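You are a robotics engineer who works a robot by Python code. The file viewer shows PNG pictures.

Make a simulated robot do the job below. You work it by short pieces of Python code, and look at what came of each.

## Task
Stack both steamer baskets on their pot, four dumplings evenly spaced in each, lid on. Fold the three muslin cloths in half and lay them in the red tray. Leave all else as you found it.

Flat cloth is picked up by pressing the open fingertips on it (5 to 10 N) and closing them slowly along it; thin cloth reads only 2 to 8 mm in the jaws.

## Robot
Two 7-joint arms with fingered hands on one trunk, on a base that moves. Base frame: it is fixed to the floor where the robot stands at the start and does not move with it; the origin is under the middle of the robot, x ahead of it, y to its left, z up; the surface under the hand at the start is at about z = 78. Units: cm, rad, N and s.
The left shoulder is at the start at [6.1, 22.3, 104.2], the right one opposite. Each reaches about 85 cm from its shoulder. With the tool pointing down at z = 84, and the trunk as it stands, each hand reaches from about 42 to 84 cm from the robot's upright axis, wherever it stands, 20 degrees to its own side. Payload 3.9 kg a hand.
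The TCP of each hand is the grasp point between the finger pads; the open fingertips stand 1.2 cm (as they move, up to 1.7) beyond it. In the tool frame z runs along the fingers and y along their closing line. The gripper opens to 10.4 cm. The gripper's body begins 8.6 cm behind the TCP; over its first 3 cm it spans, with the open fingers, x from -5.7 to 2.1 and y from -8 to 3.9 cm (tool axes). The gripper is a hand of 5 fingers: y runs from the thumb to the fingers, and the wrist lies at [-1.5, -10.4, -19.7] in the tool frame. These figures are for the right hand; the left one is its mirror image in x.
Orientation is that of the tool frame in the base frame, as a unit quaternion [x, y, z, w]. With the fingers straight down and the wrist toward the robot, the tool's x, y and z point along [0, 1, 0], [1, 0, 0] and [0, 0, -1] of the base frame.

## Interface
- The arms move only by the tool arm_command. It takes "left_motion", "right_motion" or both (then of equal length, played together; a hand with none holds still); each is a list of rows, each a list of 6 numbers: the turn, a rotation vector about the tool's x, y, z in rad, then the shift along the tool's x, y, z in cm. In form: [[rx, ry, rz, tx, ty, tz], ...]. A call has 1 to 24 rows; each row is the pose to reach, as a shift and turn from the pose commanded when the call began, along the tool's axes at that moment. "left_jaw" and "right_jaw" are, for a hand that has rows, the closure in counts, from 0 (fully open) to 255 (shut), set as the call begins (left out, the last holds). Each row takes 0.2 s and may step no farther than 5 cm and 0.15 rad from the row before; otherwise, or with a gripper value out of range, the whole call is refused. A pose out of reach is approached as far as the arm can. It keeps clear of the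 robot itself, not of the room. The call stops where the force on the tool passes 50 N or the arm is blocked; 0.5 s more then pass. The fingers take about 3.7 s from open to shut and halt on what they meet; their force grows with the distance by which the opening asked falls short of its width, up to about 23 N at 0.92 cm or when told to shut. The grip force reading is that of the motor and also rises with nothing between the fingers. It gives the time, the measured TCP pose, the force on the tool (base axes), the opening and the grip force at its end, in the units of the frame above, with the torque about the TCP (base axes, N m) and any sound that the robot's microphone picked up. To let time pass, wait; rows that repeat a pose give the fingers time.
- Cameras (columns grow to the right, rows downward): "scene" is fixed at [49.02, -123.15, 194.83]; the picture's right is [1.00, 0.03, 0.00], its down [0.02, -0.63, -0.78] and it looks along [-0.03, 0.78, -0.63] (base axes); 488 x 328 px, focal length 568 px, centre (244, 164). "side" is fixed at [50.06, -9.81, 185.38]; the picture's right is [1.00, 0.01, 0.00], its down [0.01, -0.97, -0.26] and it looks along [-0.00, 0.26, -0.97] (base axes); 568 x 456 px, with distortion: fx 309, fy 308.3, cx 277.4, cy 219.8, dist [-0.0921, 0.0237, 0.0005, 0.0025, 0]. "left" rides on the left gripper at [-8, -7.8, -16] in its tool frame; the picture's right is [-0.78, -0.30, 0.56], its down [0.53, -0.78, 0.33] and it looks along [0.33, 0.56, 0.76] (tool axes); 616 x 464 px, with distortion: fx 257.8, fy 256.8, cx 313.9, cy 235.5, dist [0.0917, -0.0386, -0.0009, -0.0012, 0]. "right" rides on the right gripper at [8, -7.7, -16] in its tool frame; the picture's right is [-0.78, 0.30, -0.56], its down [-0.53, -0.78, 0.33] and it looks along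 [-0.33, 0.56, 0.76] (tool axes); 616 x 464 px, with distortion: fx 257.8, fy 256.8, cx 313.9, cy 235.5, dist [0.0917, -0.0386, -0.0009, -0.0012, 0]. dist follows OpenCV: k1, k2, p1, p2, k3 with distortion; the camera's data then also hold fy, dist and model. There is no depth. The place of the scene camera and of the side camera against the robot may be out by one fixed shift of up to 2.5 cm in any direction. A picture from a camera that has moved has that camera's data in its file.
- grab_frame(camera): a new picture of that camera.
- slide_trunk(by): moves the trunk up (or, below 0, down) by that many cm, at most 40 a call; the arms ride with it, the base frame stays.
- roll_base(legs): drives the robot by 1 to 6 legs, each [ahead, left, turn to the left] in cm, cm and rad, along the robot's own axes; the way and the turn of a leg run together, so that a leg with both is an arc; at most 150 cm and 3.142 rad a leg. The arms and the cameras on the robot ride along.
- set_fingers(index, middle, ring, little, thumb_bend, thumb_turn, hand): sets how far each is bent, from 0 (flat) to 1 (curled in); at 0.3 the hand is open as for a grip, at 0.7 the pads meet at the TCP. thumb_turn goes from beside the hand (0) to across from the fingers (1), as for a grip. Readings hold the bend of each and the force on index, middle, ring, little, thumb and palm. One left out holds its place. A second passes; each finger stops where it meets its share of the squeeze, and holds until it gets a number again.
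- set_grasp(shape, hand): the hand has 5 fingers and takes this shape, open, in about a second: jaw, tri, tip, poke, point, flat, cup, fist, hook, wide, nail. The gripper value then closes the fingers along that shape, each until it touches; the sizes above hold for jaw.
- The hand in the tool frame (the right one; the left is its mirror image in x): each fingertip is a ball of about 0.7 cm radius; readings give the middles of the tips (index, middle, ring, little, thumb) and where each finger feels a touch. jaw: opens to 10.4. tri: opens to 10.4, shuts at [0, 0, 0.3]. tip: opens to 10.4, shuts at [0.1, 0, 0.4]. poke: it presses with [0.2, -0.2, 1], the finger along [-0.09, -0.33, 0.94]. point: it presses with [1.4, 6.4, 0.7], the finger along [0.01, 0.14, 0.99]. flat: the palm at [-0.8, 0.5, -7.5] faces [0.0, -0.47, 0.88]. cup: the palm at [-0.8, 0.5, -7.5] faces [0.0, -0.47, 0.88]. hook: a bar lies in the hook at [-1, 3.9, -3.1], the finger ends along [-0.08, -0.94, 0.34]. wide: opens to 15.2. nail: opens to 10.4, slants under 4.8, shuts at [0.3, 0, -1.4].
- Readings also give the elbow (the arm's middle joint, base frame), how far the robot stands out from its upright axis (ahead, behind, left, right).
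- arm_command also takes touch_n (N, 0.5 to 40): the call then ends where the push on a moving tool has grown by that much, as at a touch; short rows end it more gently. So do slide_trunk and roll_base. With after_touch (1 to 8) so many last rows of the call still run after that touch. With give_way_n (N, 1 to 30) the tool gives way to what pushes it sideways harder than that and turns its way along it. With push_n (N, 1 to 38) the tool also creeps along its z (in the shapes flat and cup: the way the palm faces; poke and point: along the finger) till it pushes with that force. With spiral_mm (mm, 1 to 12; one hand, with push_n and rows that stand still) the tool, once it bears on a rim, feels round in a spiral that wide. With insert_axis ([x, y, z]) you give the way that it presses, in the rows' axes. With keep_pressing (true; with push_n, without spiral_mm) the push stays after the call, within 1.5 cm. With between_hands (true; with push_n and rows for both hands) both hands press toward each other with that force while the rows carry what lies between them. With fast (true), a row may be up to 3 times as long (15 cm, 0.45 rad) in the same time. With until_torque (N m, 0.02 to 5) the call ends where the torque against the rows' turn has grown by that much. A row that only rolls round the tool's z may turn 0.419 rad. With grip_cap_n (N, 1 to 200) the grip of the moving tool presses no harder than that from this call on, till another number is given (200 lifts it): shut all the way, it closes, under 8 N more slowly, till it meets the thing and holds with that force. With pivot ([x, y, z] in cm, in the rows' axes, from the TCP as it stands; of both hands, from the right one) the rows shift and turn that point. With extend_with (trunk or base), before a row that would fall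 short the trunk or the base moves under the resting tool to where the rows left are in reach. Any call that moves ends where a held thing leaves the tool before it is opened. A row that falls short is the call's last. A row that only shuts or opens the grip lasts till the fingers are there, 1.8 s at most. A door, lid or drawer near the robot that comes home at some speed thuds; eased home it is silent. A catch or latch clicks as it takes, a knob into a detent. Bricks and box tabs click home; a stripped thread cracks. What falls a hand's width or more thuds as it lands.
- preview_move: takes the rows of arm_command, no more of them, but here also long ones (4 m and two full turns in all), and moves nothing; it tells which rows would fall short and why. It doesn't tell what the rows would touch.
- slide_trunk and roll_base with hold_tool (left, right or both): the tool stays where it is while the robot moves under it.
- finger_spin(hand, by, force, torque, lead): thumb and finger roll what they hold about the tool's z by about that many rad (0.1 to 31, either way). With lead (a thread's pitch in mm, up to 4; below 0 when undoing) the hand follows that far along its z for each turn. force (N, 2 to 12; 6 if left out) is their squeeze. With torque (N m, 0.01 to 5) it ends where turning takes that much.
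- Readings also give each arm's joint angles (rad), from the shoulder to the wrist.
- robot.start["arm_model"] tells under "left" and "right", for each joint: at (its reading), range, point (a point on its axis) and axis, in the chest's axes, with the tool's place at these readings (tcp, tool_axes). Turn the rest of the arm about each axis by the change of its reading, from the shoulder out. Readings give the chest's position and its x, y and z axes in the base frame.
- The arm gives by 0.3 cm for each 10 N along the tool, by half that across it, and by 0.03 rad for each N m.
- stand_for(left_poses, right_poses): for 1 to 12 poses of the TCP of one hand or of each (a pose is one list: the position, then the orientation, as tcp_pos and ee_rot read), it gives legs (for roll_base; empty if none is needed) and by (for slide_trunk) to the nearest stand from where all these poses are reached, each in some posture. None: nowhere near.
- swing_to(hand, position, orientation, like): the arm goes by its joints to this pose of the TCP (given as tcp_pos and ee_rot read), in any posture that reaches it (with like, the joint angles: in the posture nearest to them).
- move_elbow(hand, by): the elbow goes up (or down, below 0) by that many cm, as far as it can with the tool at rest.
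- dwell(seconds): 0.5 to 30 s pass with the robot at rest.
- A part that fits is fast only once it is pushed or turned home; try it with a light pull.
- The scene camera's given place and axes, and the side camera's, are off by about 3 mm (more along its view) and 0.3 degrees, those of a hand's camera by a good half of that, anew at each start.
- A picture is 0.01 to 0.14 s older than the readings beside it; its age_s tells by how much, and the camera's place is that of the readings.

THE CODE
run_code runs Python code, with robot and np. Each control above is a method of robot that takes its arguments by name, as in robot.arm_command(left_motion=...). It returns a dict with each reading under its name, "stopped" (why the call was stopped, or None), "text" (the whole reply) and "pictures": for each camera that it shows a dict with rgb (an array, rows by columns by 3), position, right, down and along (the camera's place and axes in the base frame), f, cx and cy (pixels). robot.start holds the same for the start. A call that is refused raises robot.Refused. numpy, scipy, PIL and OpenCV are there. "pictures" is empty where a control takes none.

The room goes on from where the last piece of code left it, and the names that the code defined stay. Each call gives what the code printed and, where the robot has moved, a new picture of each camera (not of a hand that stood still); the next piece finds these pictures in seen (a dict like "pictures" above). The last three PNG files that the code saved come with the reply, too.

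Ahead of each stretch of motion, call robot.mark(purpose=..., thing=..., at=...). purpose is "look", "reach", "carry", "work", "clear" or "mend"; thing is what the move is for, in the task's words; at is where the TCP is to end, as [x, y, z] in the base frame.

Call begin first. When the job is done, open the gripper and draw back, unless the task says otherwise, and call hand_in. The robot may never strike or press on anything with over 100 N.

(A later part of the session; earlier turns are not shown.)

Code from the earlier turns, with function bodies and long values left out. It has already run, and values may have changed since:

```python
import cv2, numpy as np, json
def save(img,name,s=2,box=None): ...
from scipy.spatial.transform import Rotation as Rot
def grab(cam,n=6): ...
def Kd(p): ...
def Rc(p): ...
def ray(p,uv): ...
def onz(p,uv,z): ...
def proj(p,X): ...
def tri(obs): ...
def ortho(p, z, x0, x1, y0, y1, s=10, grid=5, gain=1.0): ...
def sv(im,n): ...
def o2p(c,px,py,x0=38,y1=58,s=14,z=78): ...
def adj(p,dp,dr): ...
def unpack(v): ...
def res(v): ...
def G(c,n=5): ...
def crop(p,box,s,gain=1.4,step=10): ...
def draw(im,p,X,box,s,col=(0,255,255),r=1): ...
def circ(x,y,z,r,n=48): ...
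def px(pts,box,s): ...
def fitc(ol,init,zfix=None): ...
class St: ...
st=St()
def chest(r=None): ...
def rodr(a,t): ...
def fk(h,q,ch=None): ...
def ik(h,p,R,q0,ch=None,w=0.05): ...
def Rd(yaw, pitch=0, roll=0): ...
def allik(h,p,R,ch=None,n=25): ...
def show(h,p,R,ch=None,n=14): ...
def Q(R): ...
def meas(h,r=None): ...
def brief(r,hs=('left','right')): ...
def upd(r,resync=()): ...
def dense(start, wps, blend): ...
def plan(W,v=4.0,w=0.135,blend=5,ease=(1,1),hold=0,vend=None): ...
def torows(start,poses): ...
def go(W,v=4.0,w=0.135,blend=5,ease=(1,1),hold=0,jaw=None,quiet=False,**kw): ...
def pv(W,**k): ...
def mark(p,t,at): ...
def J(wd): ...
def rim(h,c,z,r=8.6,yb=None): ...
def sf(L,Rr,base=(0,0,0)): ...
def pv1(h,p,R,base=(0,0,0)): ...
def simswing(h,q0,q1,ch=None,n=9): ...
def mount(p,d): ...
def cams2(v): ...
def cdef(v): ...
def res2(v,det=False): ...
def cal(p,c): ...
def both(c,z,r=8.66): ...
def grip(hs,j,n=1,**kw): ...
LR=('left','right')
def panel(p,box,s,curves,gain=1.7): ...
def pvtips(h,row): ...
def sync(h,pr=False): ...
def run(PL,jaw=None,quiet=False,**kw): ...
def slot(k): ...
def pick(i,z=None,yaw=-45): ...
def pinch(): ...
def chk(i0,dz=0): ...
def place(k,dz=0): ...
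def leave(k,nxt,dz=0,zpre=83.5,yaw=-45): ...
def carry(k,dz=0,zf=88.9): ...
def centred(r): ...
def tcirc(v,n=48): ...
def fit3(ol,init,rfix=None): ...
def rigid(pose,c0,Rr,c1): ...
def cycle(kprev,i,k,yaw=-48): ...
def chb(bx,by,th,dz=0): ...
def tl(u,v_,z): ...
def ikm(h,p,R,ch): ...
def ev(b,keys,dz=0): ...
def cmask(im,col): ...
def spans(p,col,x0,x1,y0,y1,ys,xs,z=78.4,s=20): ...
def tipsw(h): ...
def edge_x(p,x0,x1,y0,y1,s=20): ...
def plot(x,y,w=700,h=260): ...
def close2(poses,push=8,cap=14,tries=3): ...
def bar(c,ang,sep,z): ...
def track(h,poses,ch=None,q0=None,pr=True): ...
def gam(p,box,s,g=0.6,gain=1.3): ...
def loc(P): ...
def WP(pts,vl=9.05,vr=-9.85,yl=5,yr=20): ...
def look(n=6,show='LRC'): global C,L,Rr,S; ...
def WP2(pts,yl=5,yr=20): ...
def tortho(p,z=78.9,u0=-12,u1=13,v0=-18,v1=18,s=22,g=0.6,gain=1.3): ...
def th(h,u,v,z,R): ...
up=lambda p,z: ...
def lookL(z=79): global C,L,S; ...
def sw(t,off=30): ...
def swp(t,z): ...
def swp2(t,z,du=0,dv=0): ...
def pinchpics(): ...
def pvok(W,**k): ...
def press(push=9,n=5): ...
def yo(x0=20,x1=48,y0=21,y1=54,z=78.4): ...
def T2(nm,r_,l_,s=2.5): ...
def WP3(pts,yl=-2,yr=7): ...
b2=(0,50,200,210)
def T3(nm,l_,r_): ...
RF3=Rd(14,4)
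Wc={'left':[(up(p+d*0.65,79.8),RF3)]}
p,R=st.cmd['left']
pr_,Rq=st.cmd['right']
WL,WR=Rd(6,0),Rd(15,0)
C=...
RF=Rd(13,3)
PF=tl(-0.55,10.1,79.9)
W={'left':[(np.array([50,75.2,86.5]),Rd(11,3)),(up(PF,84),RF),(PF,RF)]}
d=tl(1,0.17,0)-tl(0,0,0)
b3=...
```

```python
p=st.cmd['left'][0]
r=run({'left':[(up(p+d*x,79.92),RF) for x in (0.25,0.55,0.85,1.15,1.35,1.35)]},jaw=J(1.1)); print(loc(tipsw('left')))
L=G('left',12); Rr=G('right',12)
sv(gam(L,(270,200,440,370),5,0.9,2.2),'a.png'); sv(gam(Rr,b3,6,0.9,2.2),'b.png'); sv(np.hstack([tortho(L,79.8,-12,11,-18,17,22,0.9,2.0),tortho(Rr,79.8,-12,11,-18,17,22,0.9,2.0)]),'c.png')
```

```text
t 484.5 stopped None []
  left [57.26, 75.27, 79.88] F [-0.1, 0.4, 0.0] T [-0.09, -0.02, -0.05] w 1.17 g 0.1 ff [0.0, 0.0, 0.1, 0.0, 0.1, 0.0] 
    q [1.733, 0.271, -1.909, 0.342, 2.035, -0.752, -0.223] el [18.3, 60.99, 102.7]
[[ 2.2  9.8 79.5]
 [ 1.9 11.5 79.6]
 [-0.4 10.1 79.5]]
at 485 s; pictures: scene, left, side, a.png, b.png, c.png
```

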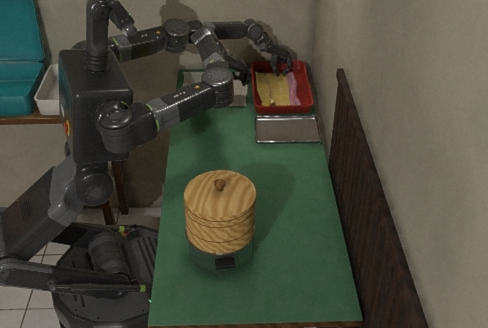

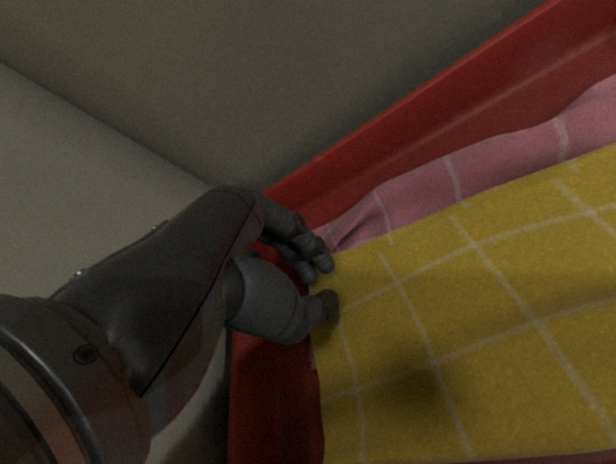

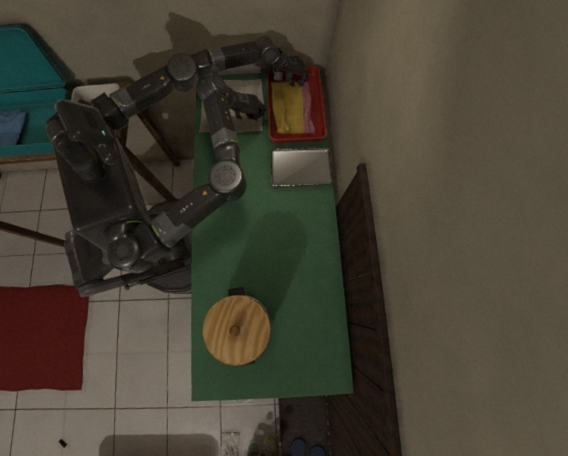

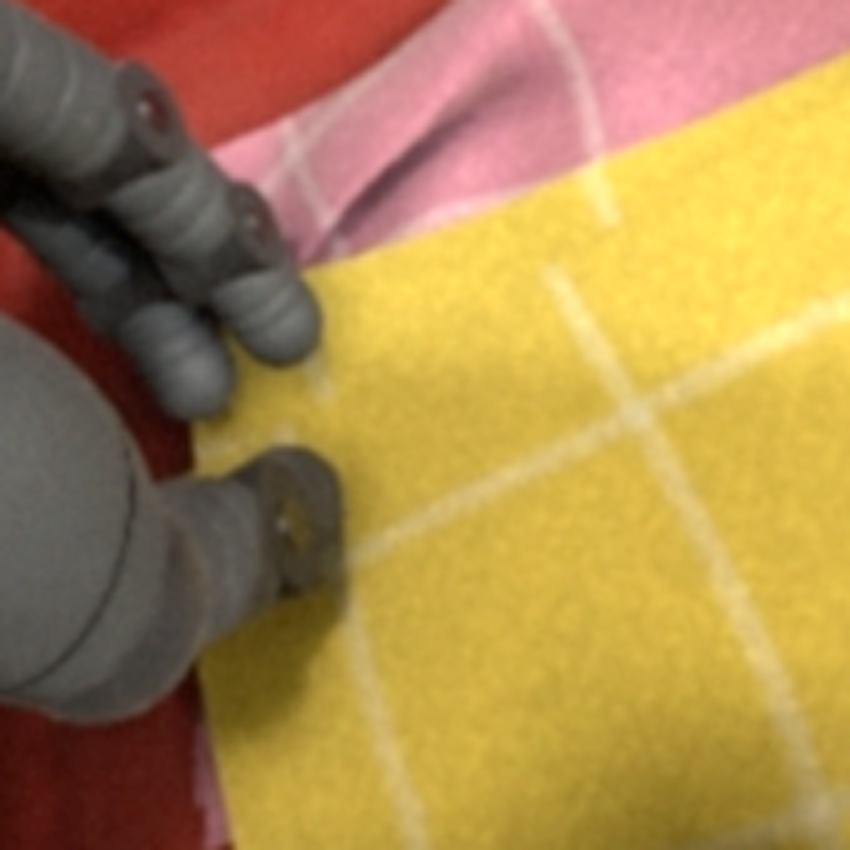

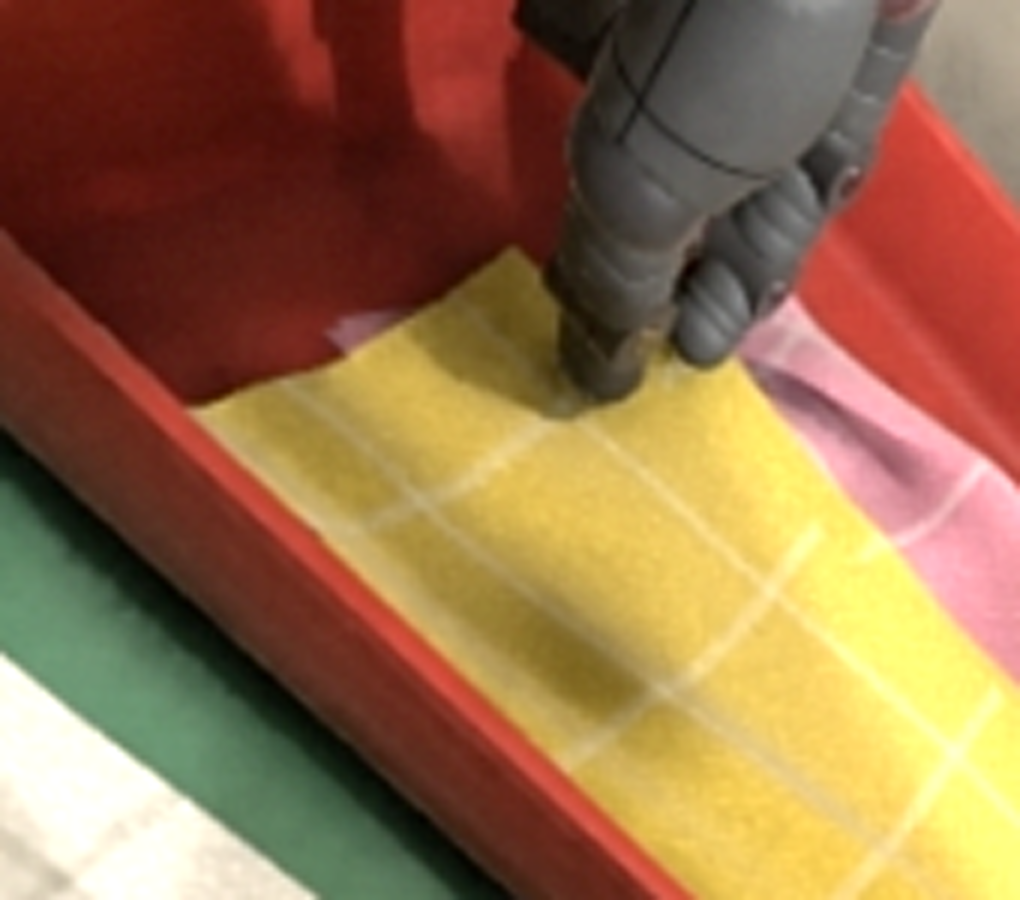

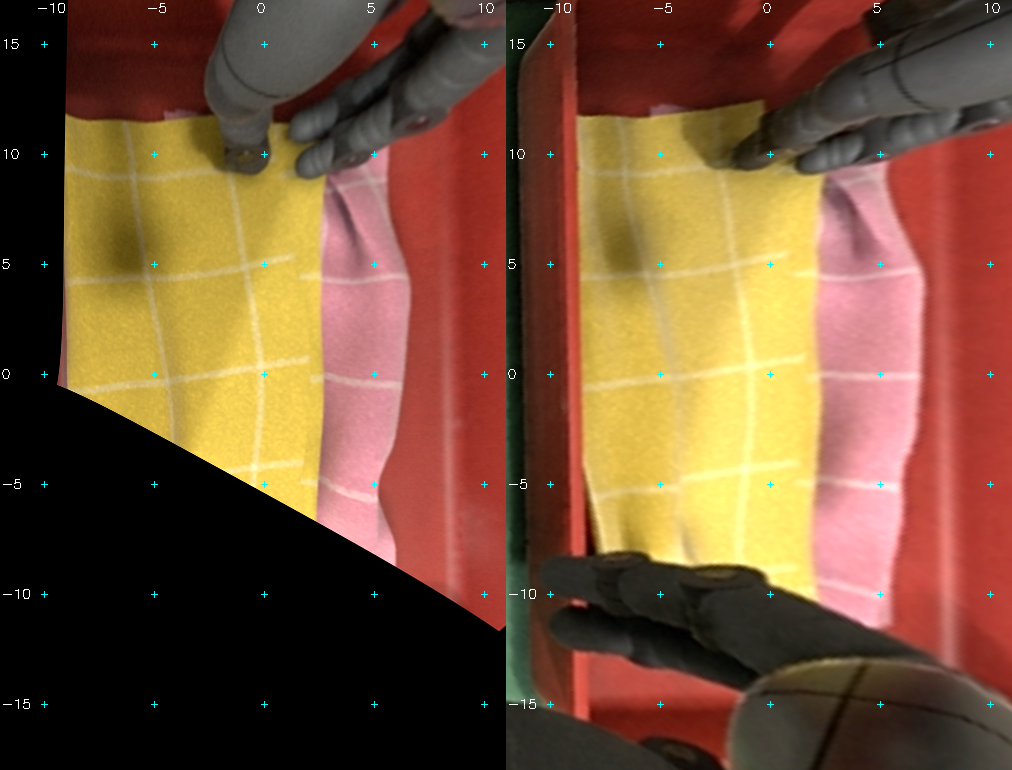

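```python
p=st.cmd['left'][0]
r=grip(['left'],None,5,push_n=4); print(loc(tipsw('left')))
p=st.cmd['left'][0]
r=run({'left':[(p+d*x,RF) for x in (0.1,0.25,0.35,0.35)]},jaw=J(0.1),push_n=4); print(loc(tipsw('left')))
L=G('left',12); Rr=G('right',12)
sv(gam(L,(270,200,440,370),5,0.9,2.2),'a.png'); sv(gam(Rr,b3,6,0.9,2.2),'b.png'); sv(np.hstack([tortho(L,79.8,-12,11,-18,17,22,0.9,2.0),tortho(Rr,79.8,-12,11,-18,17,22,0.9,2.0)]),'c.png')
```

```text
t 486.0 stopped None []
  left [57.23, 75.29, 79.81] F [-0.5, -0.2, 5.3] T [-0.1, 0.04, -0.04] w 0.99 g 0.1 ff [0.0, 0.0, 0.0, 0.0, 0.0, 0.0] 
    q [1.724, 0.262, -1.901, 0.318, 2.039, -0.756, -0.237] el [18.49, 60.8, 102.5]
[[ 2.3  9.9 79.5]
 [ 2.  11.5 79.5]
 [-0.5 10.1 79.5]]
t 487.3 stopped None []
  left [57.57, 75.37, 79.79] F [-0.2, 0.3, 3.6] T [-0.1, -0.01, -0.06] w 0.0 g 13.6 ff [0.1, 0.0, 0.0, 0.0, 0.0, 0.0] 
    q [1.703, 0.202, -1.866, 0.192, 2.066, -0.787, -0.316] el [19.6, 59.1, 101.8]
[[ 1.7  9.7 79.3]
 [ 1.3 11.3 79.3]
 [ 1.  10.4 79.3]]
at 488 s; pictures: scene, left, side, a.png, b.png, c.png
```

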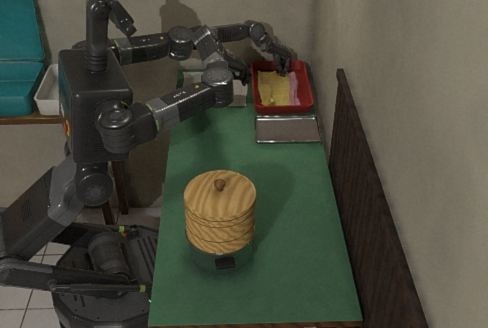

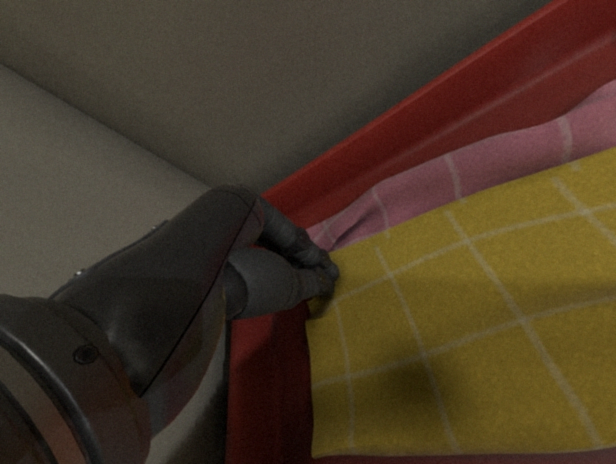

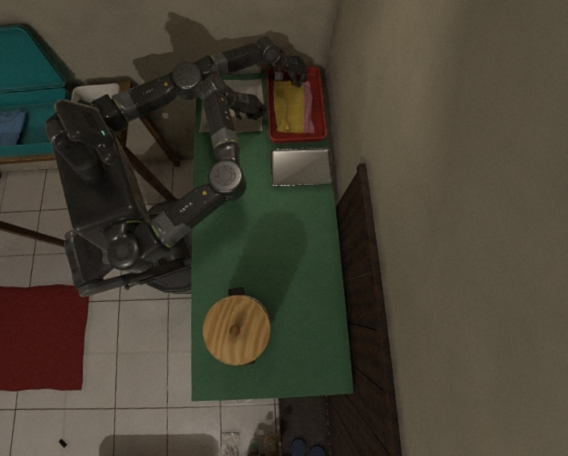

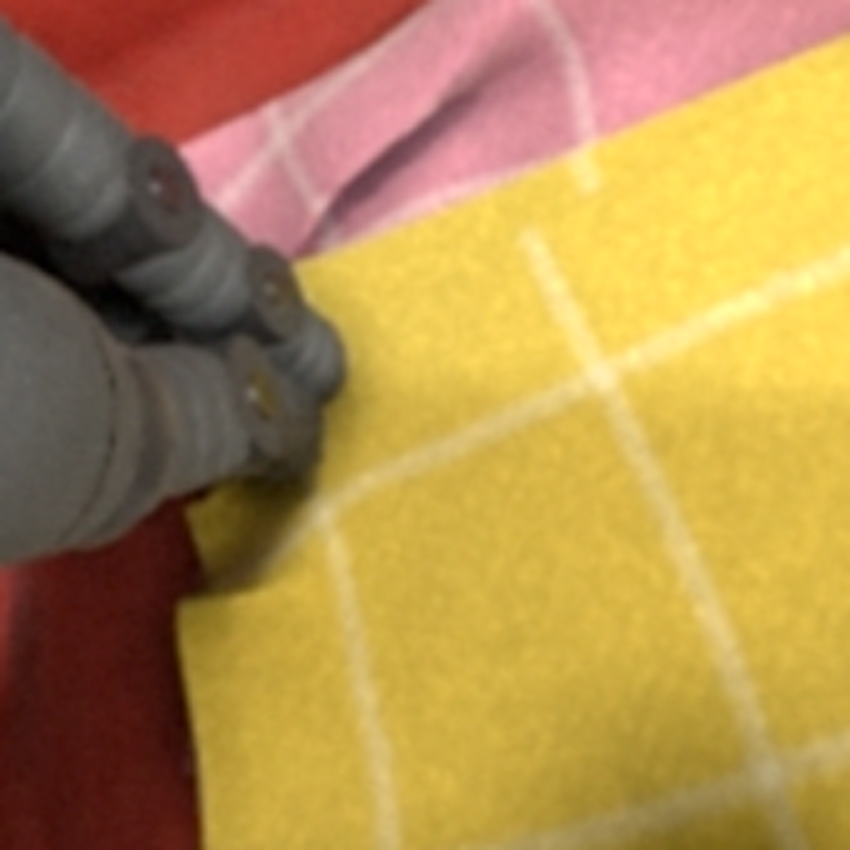

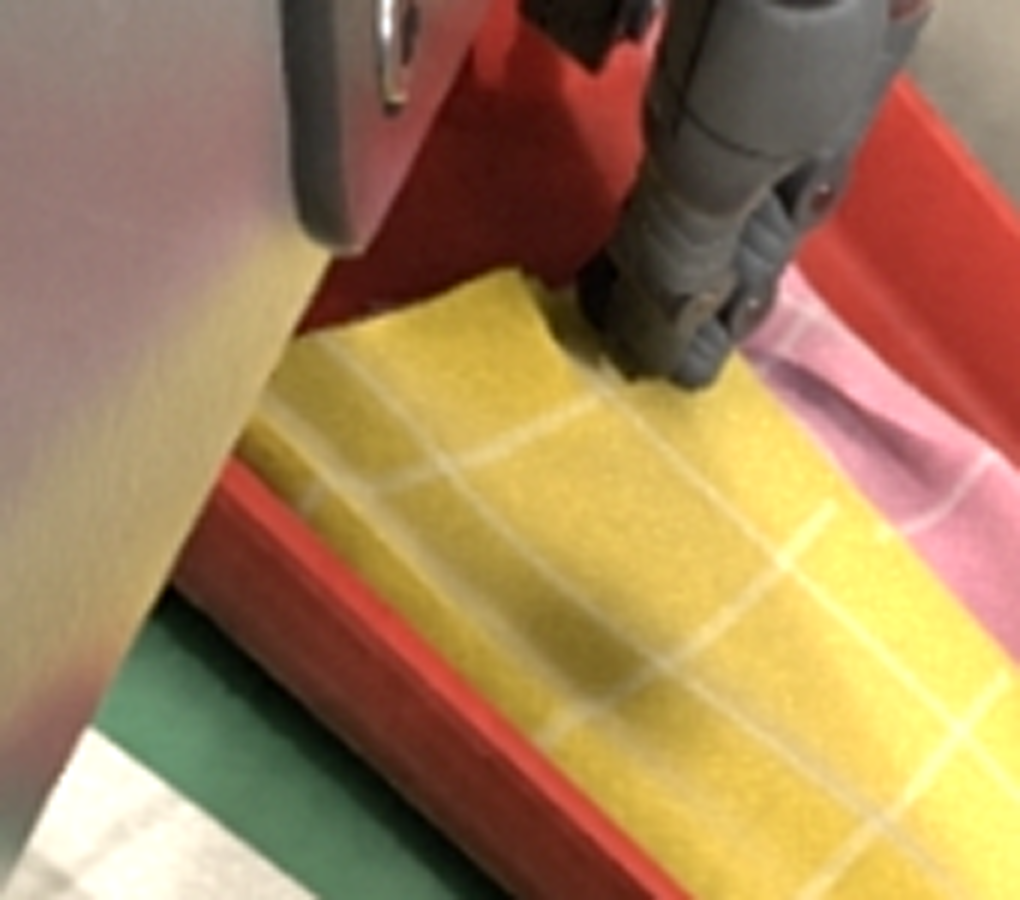

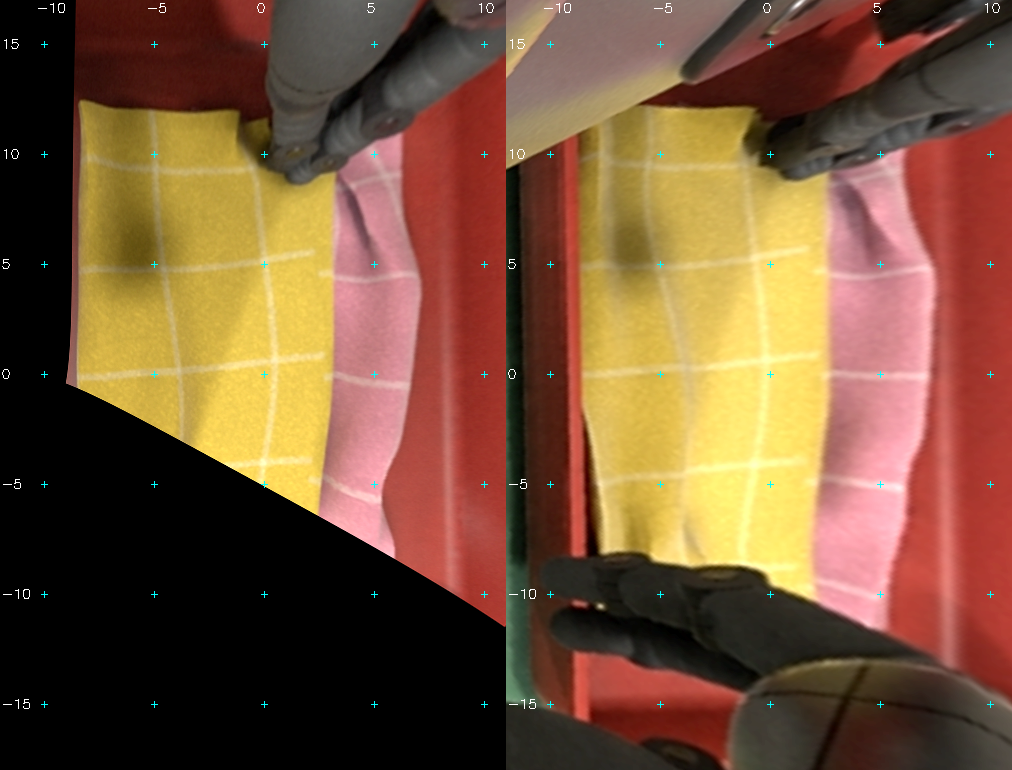

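```python
p,R=st.cmd['left']
mark('clear','yellow muslin cloth',[50,75.3,86.5])
r=go({'left':[(p+[-0.05,0,1.4],Rd(13,4))]},v=0.8,quiet=True)
r=go({'left':[(p+[-0.3,0,3.5],Rd(13,4)),(np.array([48,75.4,87]),Rd(10,2))]},v=[0.9,3],blend=1.5,jaw=J(5.5),hold=1)
L=G('left',12); Rr=G('right',12); S=G('side',16)
sv(np.hstack([tortho(S,80,-12,11,-18,17,22,0.8,1.8),tortho(L,80,-12,11,-18,17,22,0.8,1.8),tortho(Rr,80,-12,11,-18,17,22,0.8,1.8)]),'b.png')
sv(gam(Rr,b3,6,0.9,2.2),'a.png')
```

```text
t 492.6 stopped None []
  left [48.04, 75.43, 87.06] F [0.0, 0.8, -0.2] T [-0.12, -0.01, -0.06] w 5.48 g 0.0 ff [0.0, 0.0, 0.0, 0.0, 0.0, 0.0] 
    q [2.028, 0.7, -2.021, 1.107, 1.808, -0.754, 0.117] el [6.99, 69.8, 110.4]
at 493 s; pictures: scene, left, side, b.png, a.png
```

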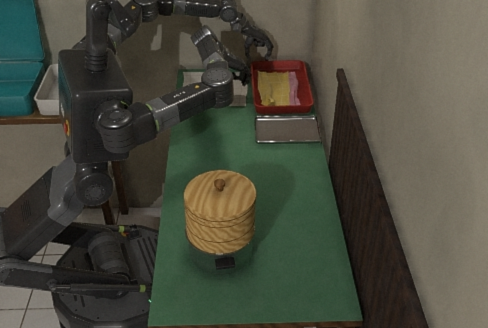

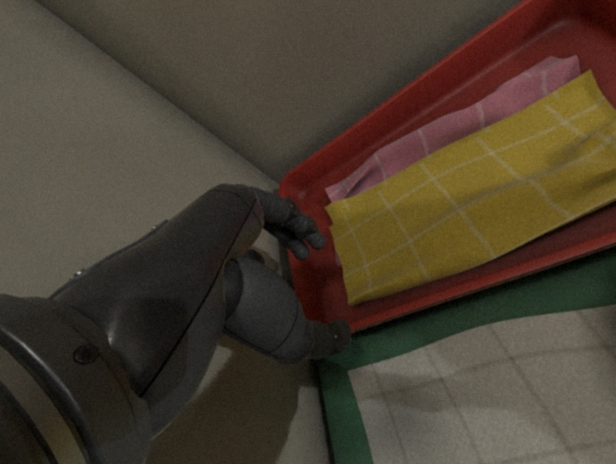

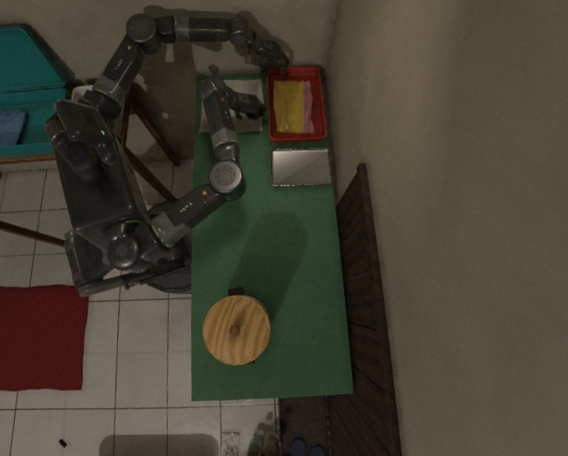

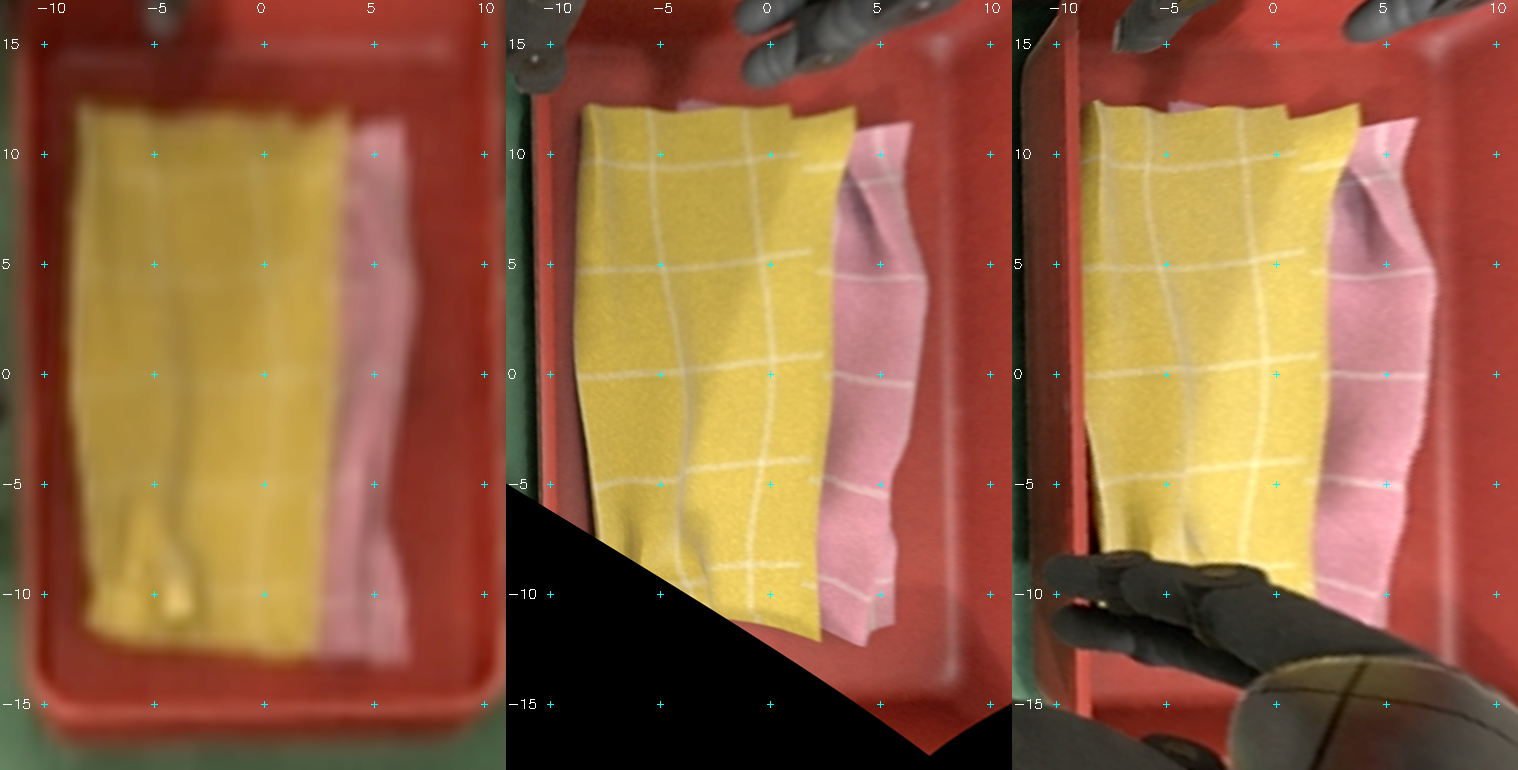

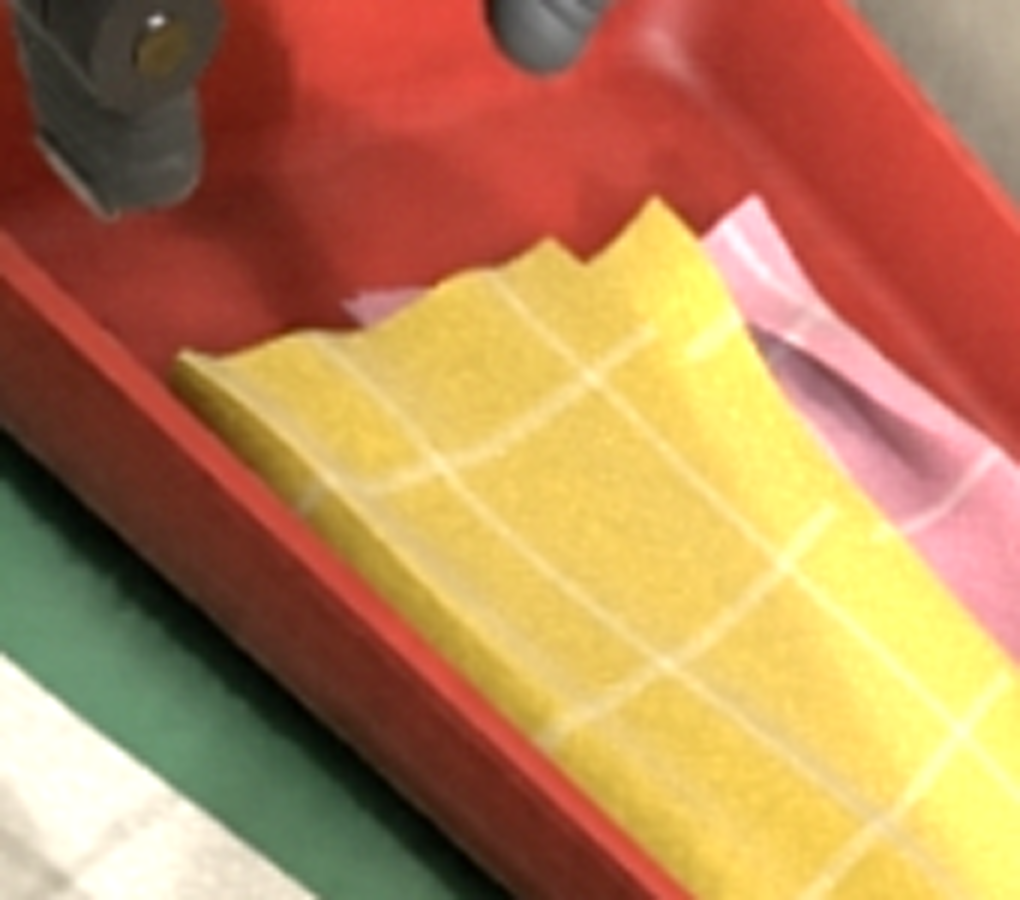

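```python
sv(gam(L,(0,0,308,232),3,1.0,2.2),'a.png'); sv(gam(S,(290,0,370,100),8,1.0,2.2),'b.png'); sv(gam(C,(270,0,370,100),8,1.0,1.6),'c.png')
```

```text
at 493 s; pictures: a.png, b.png, c.png
```

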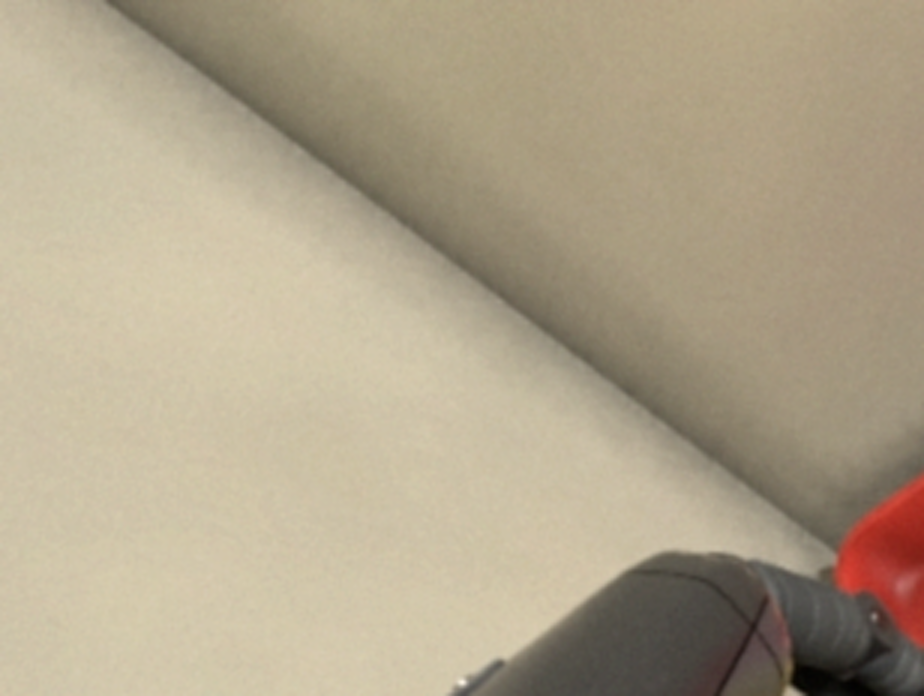

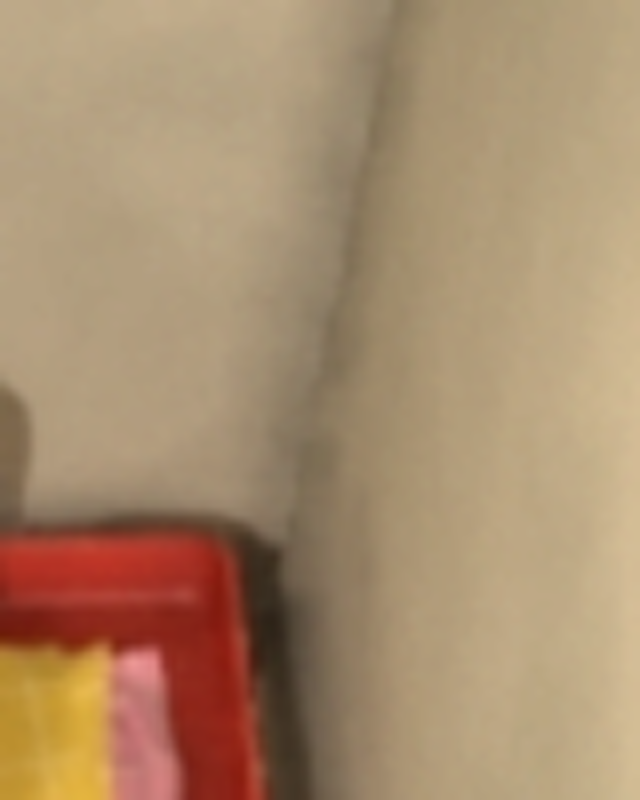

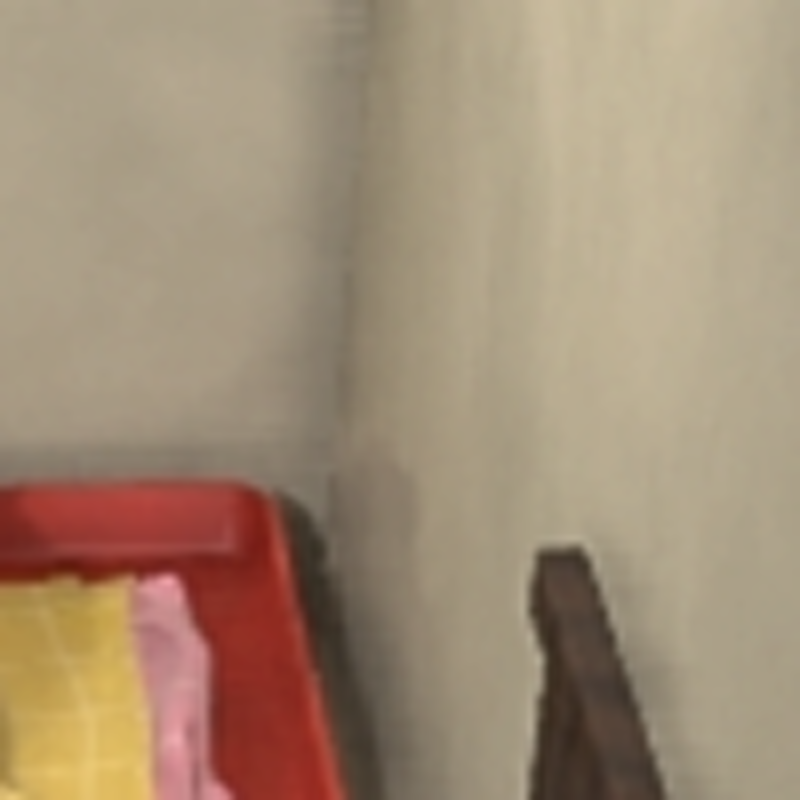

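```python
obs=[(L,px([(107,0),(400,217),(700,443),(830,546)],(0,0),3)),(S,px([(392,10),(345,260),(290,530)],(290,0),8)),(C,px([(372,20),(355,200),(335,450)],(270,0),8))]
A=[];b=[]
for p_,uv in obs:
    for v_ in ray(p_,uv):
        n=np.array([-v_[1],v_[0]]); n/=np.linalg.norm(n); A.append(n); b.append(n@np.array(p_['position'])[:2])
A=np.array(A);b=np.array(b); X=np.linalg.lstsq(A,b,rcond=None)[0]; print(X,(A@X-b).round(2))
print('wall y at x=30,19,-10:',[round(X[1]-(X[0]-x)*0.058,1) for x in (30,19,-10)])
cpos=np.array(st.r['chest position']); cax=np.array(st.r['chest axes']).T
for dxy in ((0,0),(4,-2.6),(3,-4)):
    ch=(cpos+np.array([dxy[0],dxy[1],0]),cax); print(dxy)
    track('left',[(np.array([40,75.5,86]),Rd(9)),(np.array([29.8,75.6,84]),Rd(8)),(np.array([29.8,75.6,79.2]),Rd(8)),(np.array([33,75.5,95.]),Rd(8)),(tl(-7,10.5,96),Rd(8)),(tl(3,10.5,83),Rd(8,12))],ch)
    track('right',[(np.array([30.3,55.5,79.2]),Rd(16)),(np.array([33.5,55.4,95.]),Rd(16)),(tl(-7,-9.7,96),Rd(16)),(tl(3,-9.7,83),Rd(16,12))],ch)
```

```text
[69.66 84.78] [-0.09 -0.01  0.11 -0.02 -0.1   0.08  0.1   0.03 -0.07 -0.03]
wall y at x=30,19,-10: [np.float64(82.5), np.float64(81.8), np.float64(80.2)]
(0, 0)
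left [40.  75.5 86. ] err 0.00 q [ 2.12  0.94 -2.08  1.42  1.7  -0.76  0.19] pts [[-0.4, 72.7, 110.5], [29.5, 75.4, 105.7]]
left [29.8 75.6 84. ] err 0.00 q [ 2.19  1.27 -2.11  1.75  1.55 -0.79  0.2 ] pts [[-10.7, 73.8, 107.9], [19.3, 75.6, 103.7]]
left [29.8 75.6 79.2] err 0.00 q [ 2.09  1.25 -2.16  1.73  1.49 -0.66  0.24] pts [[-9.9, 74.0, 107.0], [19.3, 75.6, 98.9]]
left [33.  75.5 95. ] err 0.00 q [ 2.33  1.14 -2.01  1.6   1.71 -1.01  0.15] pts [[-7.6, 73.3, 111.7], [22.5, 75.5, 114.7]]
left [49.4 75.  96. ] err 0.00 q [ 2.09  0.6  -1.88  0.89  1.88 -1.01 -0.04] pts [[9.5, 68.0, 112.7], [38.8, 75.1, 115.7]]
left [59.4 75.5 83. ] err 0.01 q [ 1.72  0.32 -1.72  0.39  1.99 -0.65 -0.38] pts [[17.6, 62.4, 102.7], [45.0, 75.0, 100.1]]
right [30.3 55.5 79.2] err 0.00 q [ 1.67 -0.29 -1.65  1.36  0.87 -1.66  1.81] pts [[34.1, 24.1, 101.2], [20.7, 51.2, 98.9]]
right [33.5 55.4 95. ] err 0.00 q [ 1.93 -0.26 -1.41  1.28  1.04 -1.79  1.6 ] pts [[34.5, 23.2, 109.7], [23.9, 51.1, 114.7]]
right [50.4 54.9 96. ] err 0.00 q [ 1.92 -0.18 -1.42  0.86  1.02 -1.52  1.16] pts [[36.3, 21.2, 109.7], [40.7, 50.5, 115.7]]
right [60.4 55.4 83. ] err 0.00 q [ 1.69 -0.19 -1.61  0.66  0.77 -1.11  1.22] pts [[36.5, 21.6, 102.1], [47.0, 50.0, 100.1]]
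(4, -2.6)
left [40.  75.5 86. ] err 0.00 q [ 2.14  1.06 -2.07  1.47  1.71 -0.78  0.1 ] pts [[-0.3, 70.9, 109.6], [29.5, 75.4, 105.7]]
left [29.8 75.6 84. ] err 0.00 q [ 2.19  1.4  -2.08  1.75  1.59 -0.84  0.06] pts [[-10.5, 70.8, 106.3], [19.3, 75.6, 103.7]]
left [29.8 75.6 79.2] err 0.00 q [ 2.1   1.38 -2.13  1.74  1.55 -0.7   0.07] pts [[-9.9, 70.9, 105.7], [19.3, 75.6, 98.9]]
left [33.  75.5 95. ] err 0.00 q [ 2.35  1.26 -1.98  1.62  1.72 -1.07  0.05] pts [[-7.1, 70.9, 110.0], [22.5, 75.5, 114.7]]
left [49.4 75.  96. ] err 0.00 q [ 2.12  0.73 -1.89  1.01  1.87 -1.01 -0.06] pts [[9.7, 67.6, 112.6], [38.8, 75.1, 115.7]]
left [59.4 75.5 83. ] err 0.00 q [ 1.75  0.53 -1.77  0.68  1.93 -0.61 -0.27] pts [[16.8, 64.5, 103.6], [45.0, 75.0, 100.1]]
right [30.3 55.5 79.2] err 0.61 q [ 1.57 -0.38 -1.57  1.32  0.76 -1.72  1.79] pts [[35.7, 23.3, 98.6], [21.3, 50.0, 98.9]]
right [33.5 55.4 95. ] err 0.02 q [ 2.02 -0.38 -1.49  1.18  1.16 -1.73  1.66] pts [[35.1, 23.0, 112.0], [23.9, 51.0, 114.7]]
right [50.4 54.9 96. ] err 0.00 q [ 1.98 -0.27 -1.52  0.82  1.13 -1.5   1.24] pts [[38.0, 20.7, 111.2], [40.7, 50.5, 115.7]]
right [60.4 55.4 83. ] err 0.00 q [ 1.74 -0.27 -1.74  0.67  0.86 -1.13  1.32] pts [[38.8, 21.0, 103.3], [47.0, 50.0, 100.1]]
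(3, -4)
left [40.  75.5 86. ] err 0.00 q [ 2.11  1.03 -2.05  1.39  1.76 -0.79  0.03] pts [[-0.0, 69.4, 109.5], [29.5, 75.4, 105.7]]
left [29.8 75.6 84. ] err 0.00 q [ 2.17  1.36 -2.07  1.68  1.64 -0.82  0.01] pts [[-10.3, 69.6, 106.7], [19.3, 75.6, 103.7]]
left [29.8 75.6 79.2] err 0.00 q [ 2.07  1.34 -2.11  1.67  1.62 -0.69  0.01] pts [[-9.6, 69.8, 105.9], [19.3, 75.6, 98.9]]
left [33.  75.5 95. ] err 0.00 q [ 2.32  1.22 -1.98  1.54  1.75 -1.06  0.  ] pts [[-6.9, 69.5, 110.4], [22.5, 75.5, 114.7]]
left [49.4 75.  96. ] err 0.00 q [ 2.09  0.68 -1.87  0.88  1.91 -1.03 -0.14] pts [[10.3, 65.4, 112.2], [38.8, 75.1, 115.7]]
left [59.4 75.5 83. ] err 0.01 q [ 1.72  0.42 -1.7   0.43  2.03 -0.68 -0.47] pts [[18.4, 60.8, 102.6], [45.0, 75.0, 100.1]]
right [30.3 55.5 79.2] err 0.96 q [ 1.58 -0.38 -1.57  1.27  0.76 -1.67  1.76] pts [[34.7, 21.9, 98.9], [21.6, 49.2, 98.9]]
right [33.5 55.4 95. ] err 0.42 q [ 2.08 -0.38 -1.57  1.14  1.24 -1.63  1.65] pts [[33.7, 21.5, 113.4], [24.2, 50.2, 114.7]]
right [50.4 54.9 96. ] err 0.00 q [ 2.01 -0.35 -1.6   0.64  1.22 -1.43  1.17] pts [[35.0, 21.1, 111.7], [40.7, 50.5, 115.7]]
right [60.4 55.4 83. ] err 0.06 q [ 1.7  -0.38 -1.67  0.42  0.85 -1.06  1.2 ] pts [[35.1, 22.1, 102.3], [47.0, 49.9, 100.1]]
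at 493 s; pictures: none, as the robot has not moved
```

```python
bx,by,bh=st.r['robot x, y, heading']
def chm(dx,dy,dth):
    Rz=Rot.from_euler('z',dth,degrees=True).as_matrix(); b0=np.array([bx,by,0]); return (b0+[dx,dy,0]+Rz@(cpos-b0),Rz@cax)
for c in ((0,0,0),(4,-1,0),(4,-1.5,3),(5,-2,5),(5,-1,3),(6,-2,6),(5.5,-3,8)):
    ch=chm(*c)
    ql=track('left',[(np.array([40,75.3,86]),Rd(9)),(np.array([29.8,75.3,84]),Rd(9)),(np.array([29.8,75.3,79.2]),Rd(9))],ch,pr=False); el=fk('left',ql,ch)[2][3]
    ql2=track('left',[(np.array([33,75.3,95.]),Rd(9)),(tl(-7,10.3,96),Rd(9)),(tl(3.5,10.3,83),Rd(9,10))],ch,q0=ql,pr=False)
    qr=track('right',[(np.array([30.3,55.4,79.2]),Rd(17))],ch,pr=False); er=np.linalg.norm(fk('right',qr,ch)[0]-[30.3,55.4,79.2])
    qr2=track('right',[(np.array([33.5,55.4,95.]),Rd(17))],ch,q0=qr,pr=False)
    qr3=track('right',[(tl(-7,-9.6,96),Rd(17)),(tl(3.5,-9.6,83),Rd(17,10))],ch,q0=qr2,pr=False)
    print(c,'L elbow',el.round(1),'L q4 tray %.2f'%ql2[3],'| R q2 %.2f %.2f err %.2f q6 %.2f q4 tray %.2f'%(qr[1],qr2[1],er,qr2[5],qr3[3]))
```

```text
(0, 0, 0) L elbow [ -9.9  74.  107. ] L q4 tray 0.16 | R q2 -0.29 -0.26 err 0.00 q6 -1.78 q4 tray 0.56
(4, -1, 0) L elbow [-10.2  72.5 105.7] L q4 tray 0.70 | R q2 -0.38 -0.34 err 0.00 q6 -1.83 q4 tray 0.74
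(4, -1.5, 3) L elbow [ -9.9  72.  106.6] L q4 tray 0.52 | R q2 -0.33 -0.29 err 0.00 q6 -1.85 q4 tray 0.82
(5, -2, 5) L elbow [ -9.7  71.3 106.8] L q4 tray 0.49 | R q2 -0.32 -0.28 err 0.00 q6 -1.87 q4 tray 0.90
(5, -1, 3) L elbow [-10.   72.3 106.4] L q4 tray 0.67 | R q2 -0.33 -0.29 err 0.00 q6 -1.87 q4 tray 0.90
(6, -2, 6) L elbow [ -9.7  71.1 106.8] L q4 tray 0.56 | R q2 -0.32 -0.27 err 0.00 q6 -1.90 q4 tray 0.97
(5.5, -3, 8) L elbow [ -9.5  70.1 107.2] L q4 tray 0.15 | R q2 -0.30 -0.25 err 0.00 q6 -1.89 q4 tray 0.95
at 493 s; pictures: none, as the robot has not moved
```

```python
mark('reach','white muslin cloth',[29.8,75.3,79.7])
r=upd(robot.roll_base(legs=[[4.25,-4.8,0.105]],hold_tool='both')); brief(r); print(r['robot x, y, heading'])
for h in LR: sync(h)
WL,WR=Rd(9,0),Rd(17,0)
W={'left':[(np.array([38,75.0,85.5]),WL),(np.array([29.9,75.2,83]),WL)],'right':[(np.array([34,55.2,85.5]),WR),(np.array([30.4,55.4,83]),WR)]}
for h in LR: track(h,W[h])
ok=pvok(W)
```

```text
t 494.8 stopped None []
  left [47.95, 75.42, 87.0] F [-0.2, 0.7, -0.1] T [-0.09, -0.03, -0.05] w 5.48 g 0.1 ff [0.0, 0.1, 0.1, 0.0, 0.1, 0.0] 
    q [2.021, 0.712, -1.984, 1.173, 1.815, -0.761, 0.054] el [7.2, 68.6, 110.2]
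  right [39.5, 55.23, 86.98] F [0.0, 0.5, 0.7] T [-0.09, 0.08, -0.03] w 5.46 g 0.1 ff [0.1, 0.0, 0.0, 0.0, 0.0, 0.0] 
    q [1.794, -0.178, -1.525, 1.335, 0.967, -1.744, 1.721] el [42.0, 23.2, 105.5]
[1.82, 16.28, 0.538]
left [38.  75.  85.5] err 0.00 q [ 2.11  1.01 -2.05  1.54  1.69 -0.77  0.13] pts [[-2.2, 70.8, 109.8], [27.5, 74.9, 105.2]]
left [29.9 75.2 83. ] err 0.00 q [ 2.14  1.26 -2.08  1.76  1.59 -0.76  0.11] pts [[-10.2, 70.6, 107.5], [19.4, 75.1, 102.7]]
right [34.  55.2 85.5] err 0.00 q [ 1.77 -0.25 -1.54  1.4   0.96 -1.79  1.82] pts [[40.5, 25.0, 104.5], [24.4, 50.7, 105.2]]
right [30.4 55.4 83. ] err 0.00 q [ 1.72 -0.32 -1.58  1.41  0.93 -1.8   1.9 ] pts [[38.7, 26.4, 103.0], [20.8, 50.9, 102.7]]
every row is in reach
at 495 s; pictures: scene, side
```

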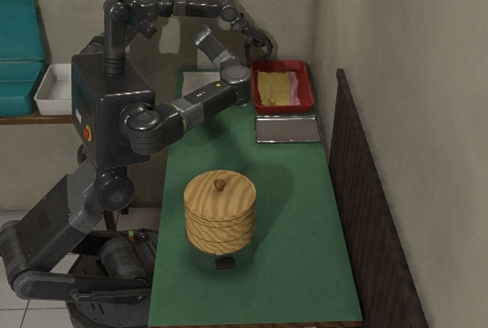

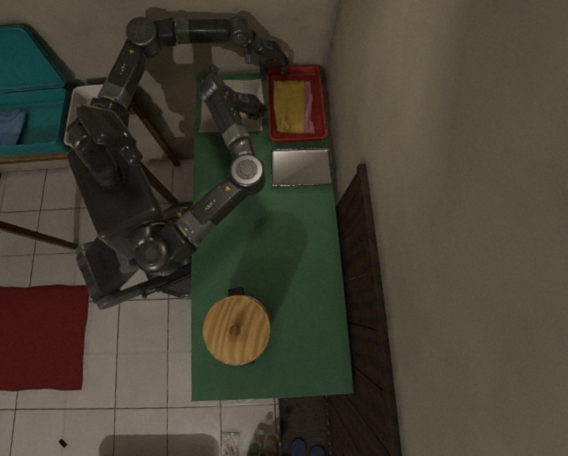

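```python
W={'left':[(np.array([38,75.0,85.5]),WL),(np.array([29.9,75.25,82]),WL)],'right':[(np.array([34,55.3,85.0]),WR),(np.array([30.35,55.6,82]),WR)]}
if pvok(W):
    r=go(W,v=[3,2.2],blend=3,hold=1)
    L=G('left',12); Rr=G('right',12)
    def yo(x0=17,x1=46,y0=50,y1=83,z=78.4): sv(np.hstack([ortho(L,z,x0,x1,y0,y1,22,5,1.5),ortho(Rr,z,x0,x1,y0,y1,22,5,1.5)]),'c.png')
    yo(); print([tipsw(h).round(1).tolist() for h in LR])
```

```text
every row is in reach
t 497.2 stopped None []
  left [29.94, 75.22, 82.0] F [-0.1, 0.8, 0.0] T [-0.12, -0.01, -0.06] w 5.48 g 0.2 ff [0.0, 0.0, 0.0, 0.0, 0.1, 0.1] 
    q [2.128, 1.253, -2.096, 1.754, 1.585, -0.744, 0.117] el [-10.1, 70.6, 107.4]
  right [30.32, 55.57, 81.98] F [0.2, 0.1, 0.6] T [-0.04, 0.09, 0.01] w 5.46 g 0.1 ff [0.0, 0.1, 0.0, 0.0, 0.0, 0.0] 
    q [1.731, -0.319, -1.616, 1.403, 0.958, -1.77, 1.918] el [38.5, 26.3, 103.2]
[[[33.4, 74.9, 81.6], [33.2, 76.6, 81.6], [26.3, 74.7, 81.7]], [[33.5, 57.4, 81.6], [33.9, 55.8, 81.5], [26.9, 54.6, 81.7]]]
at 497 s; pictures: scene, right, left, side, c.png
```

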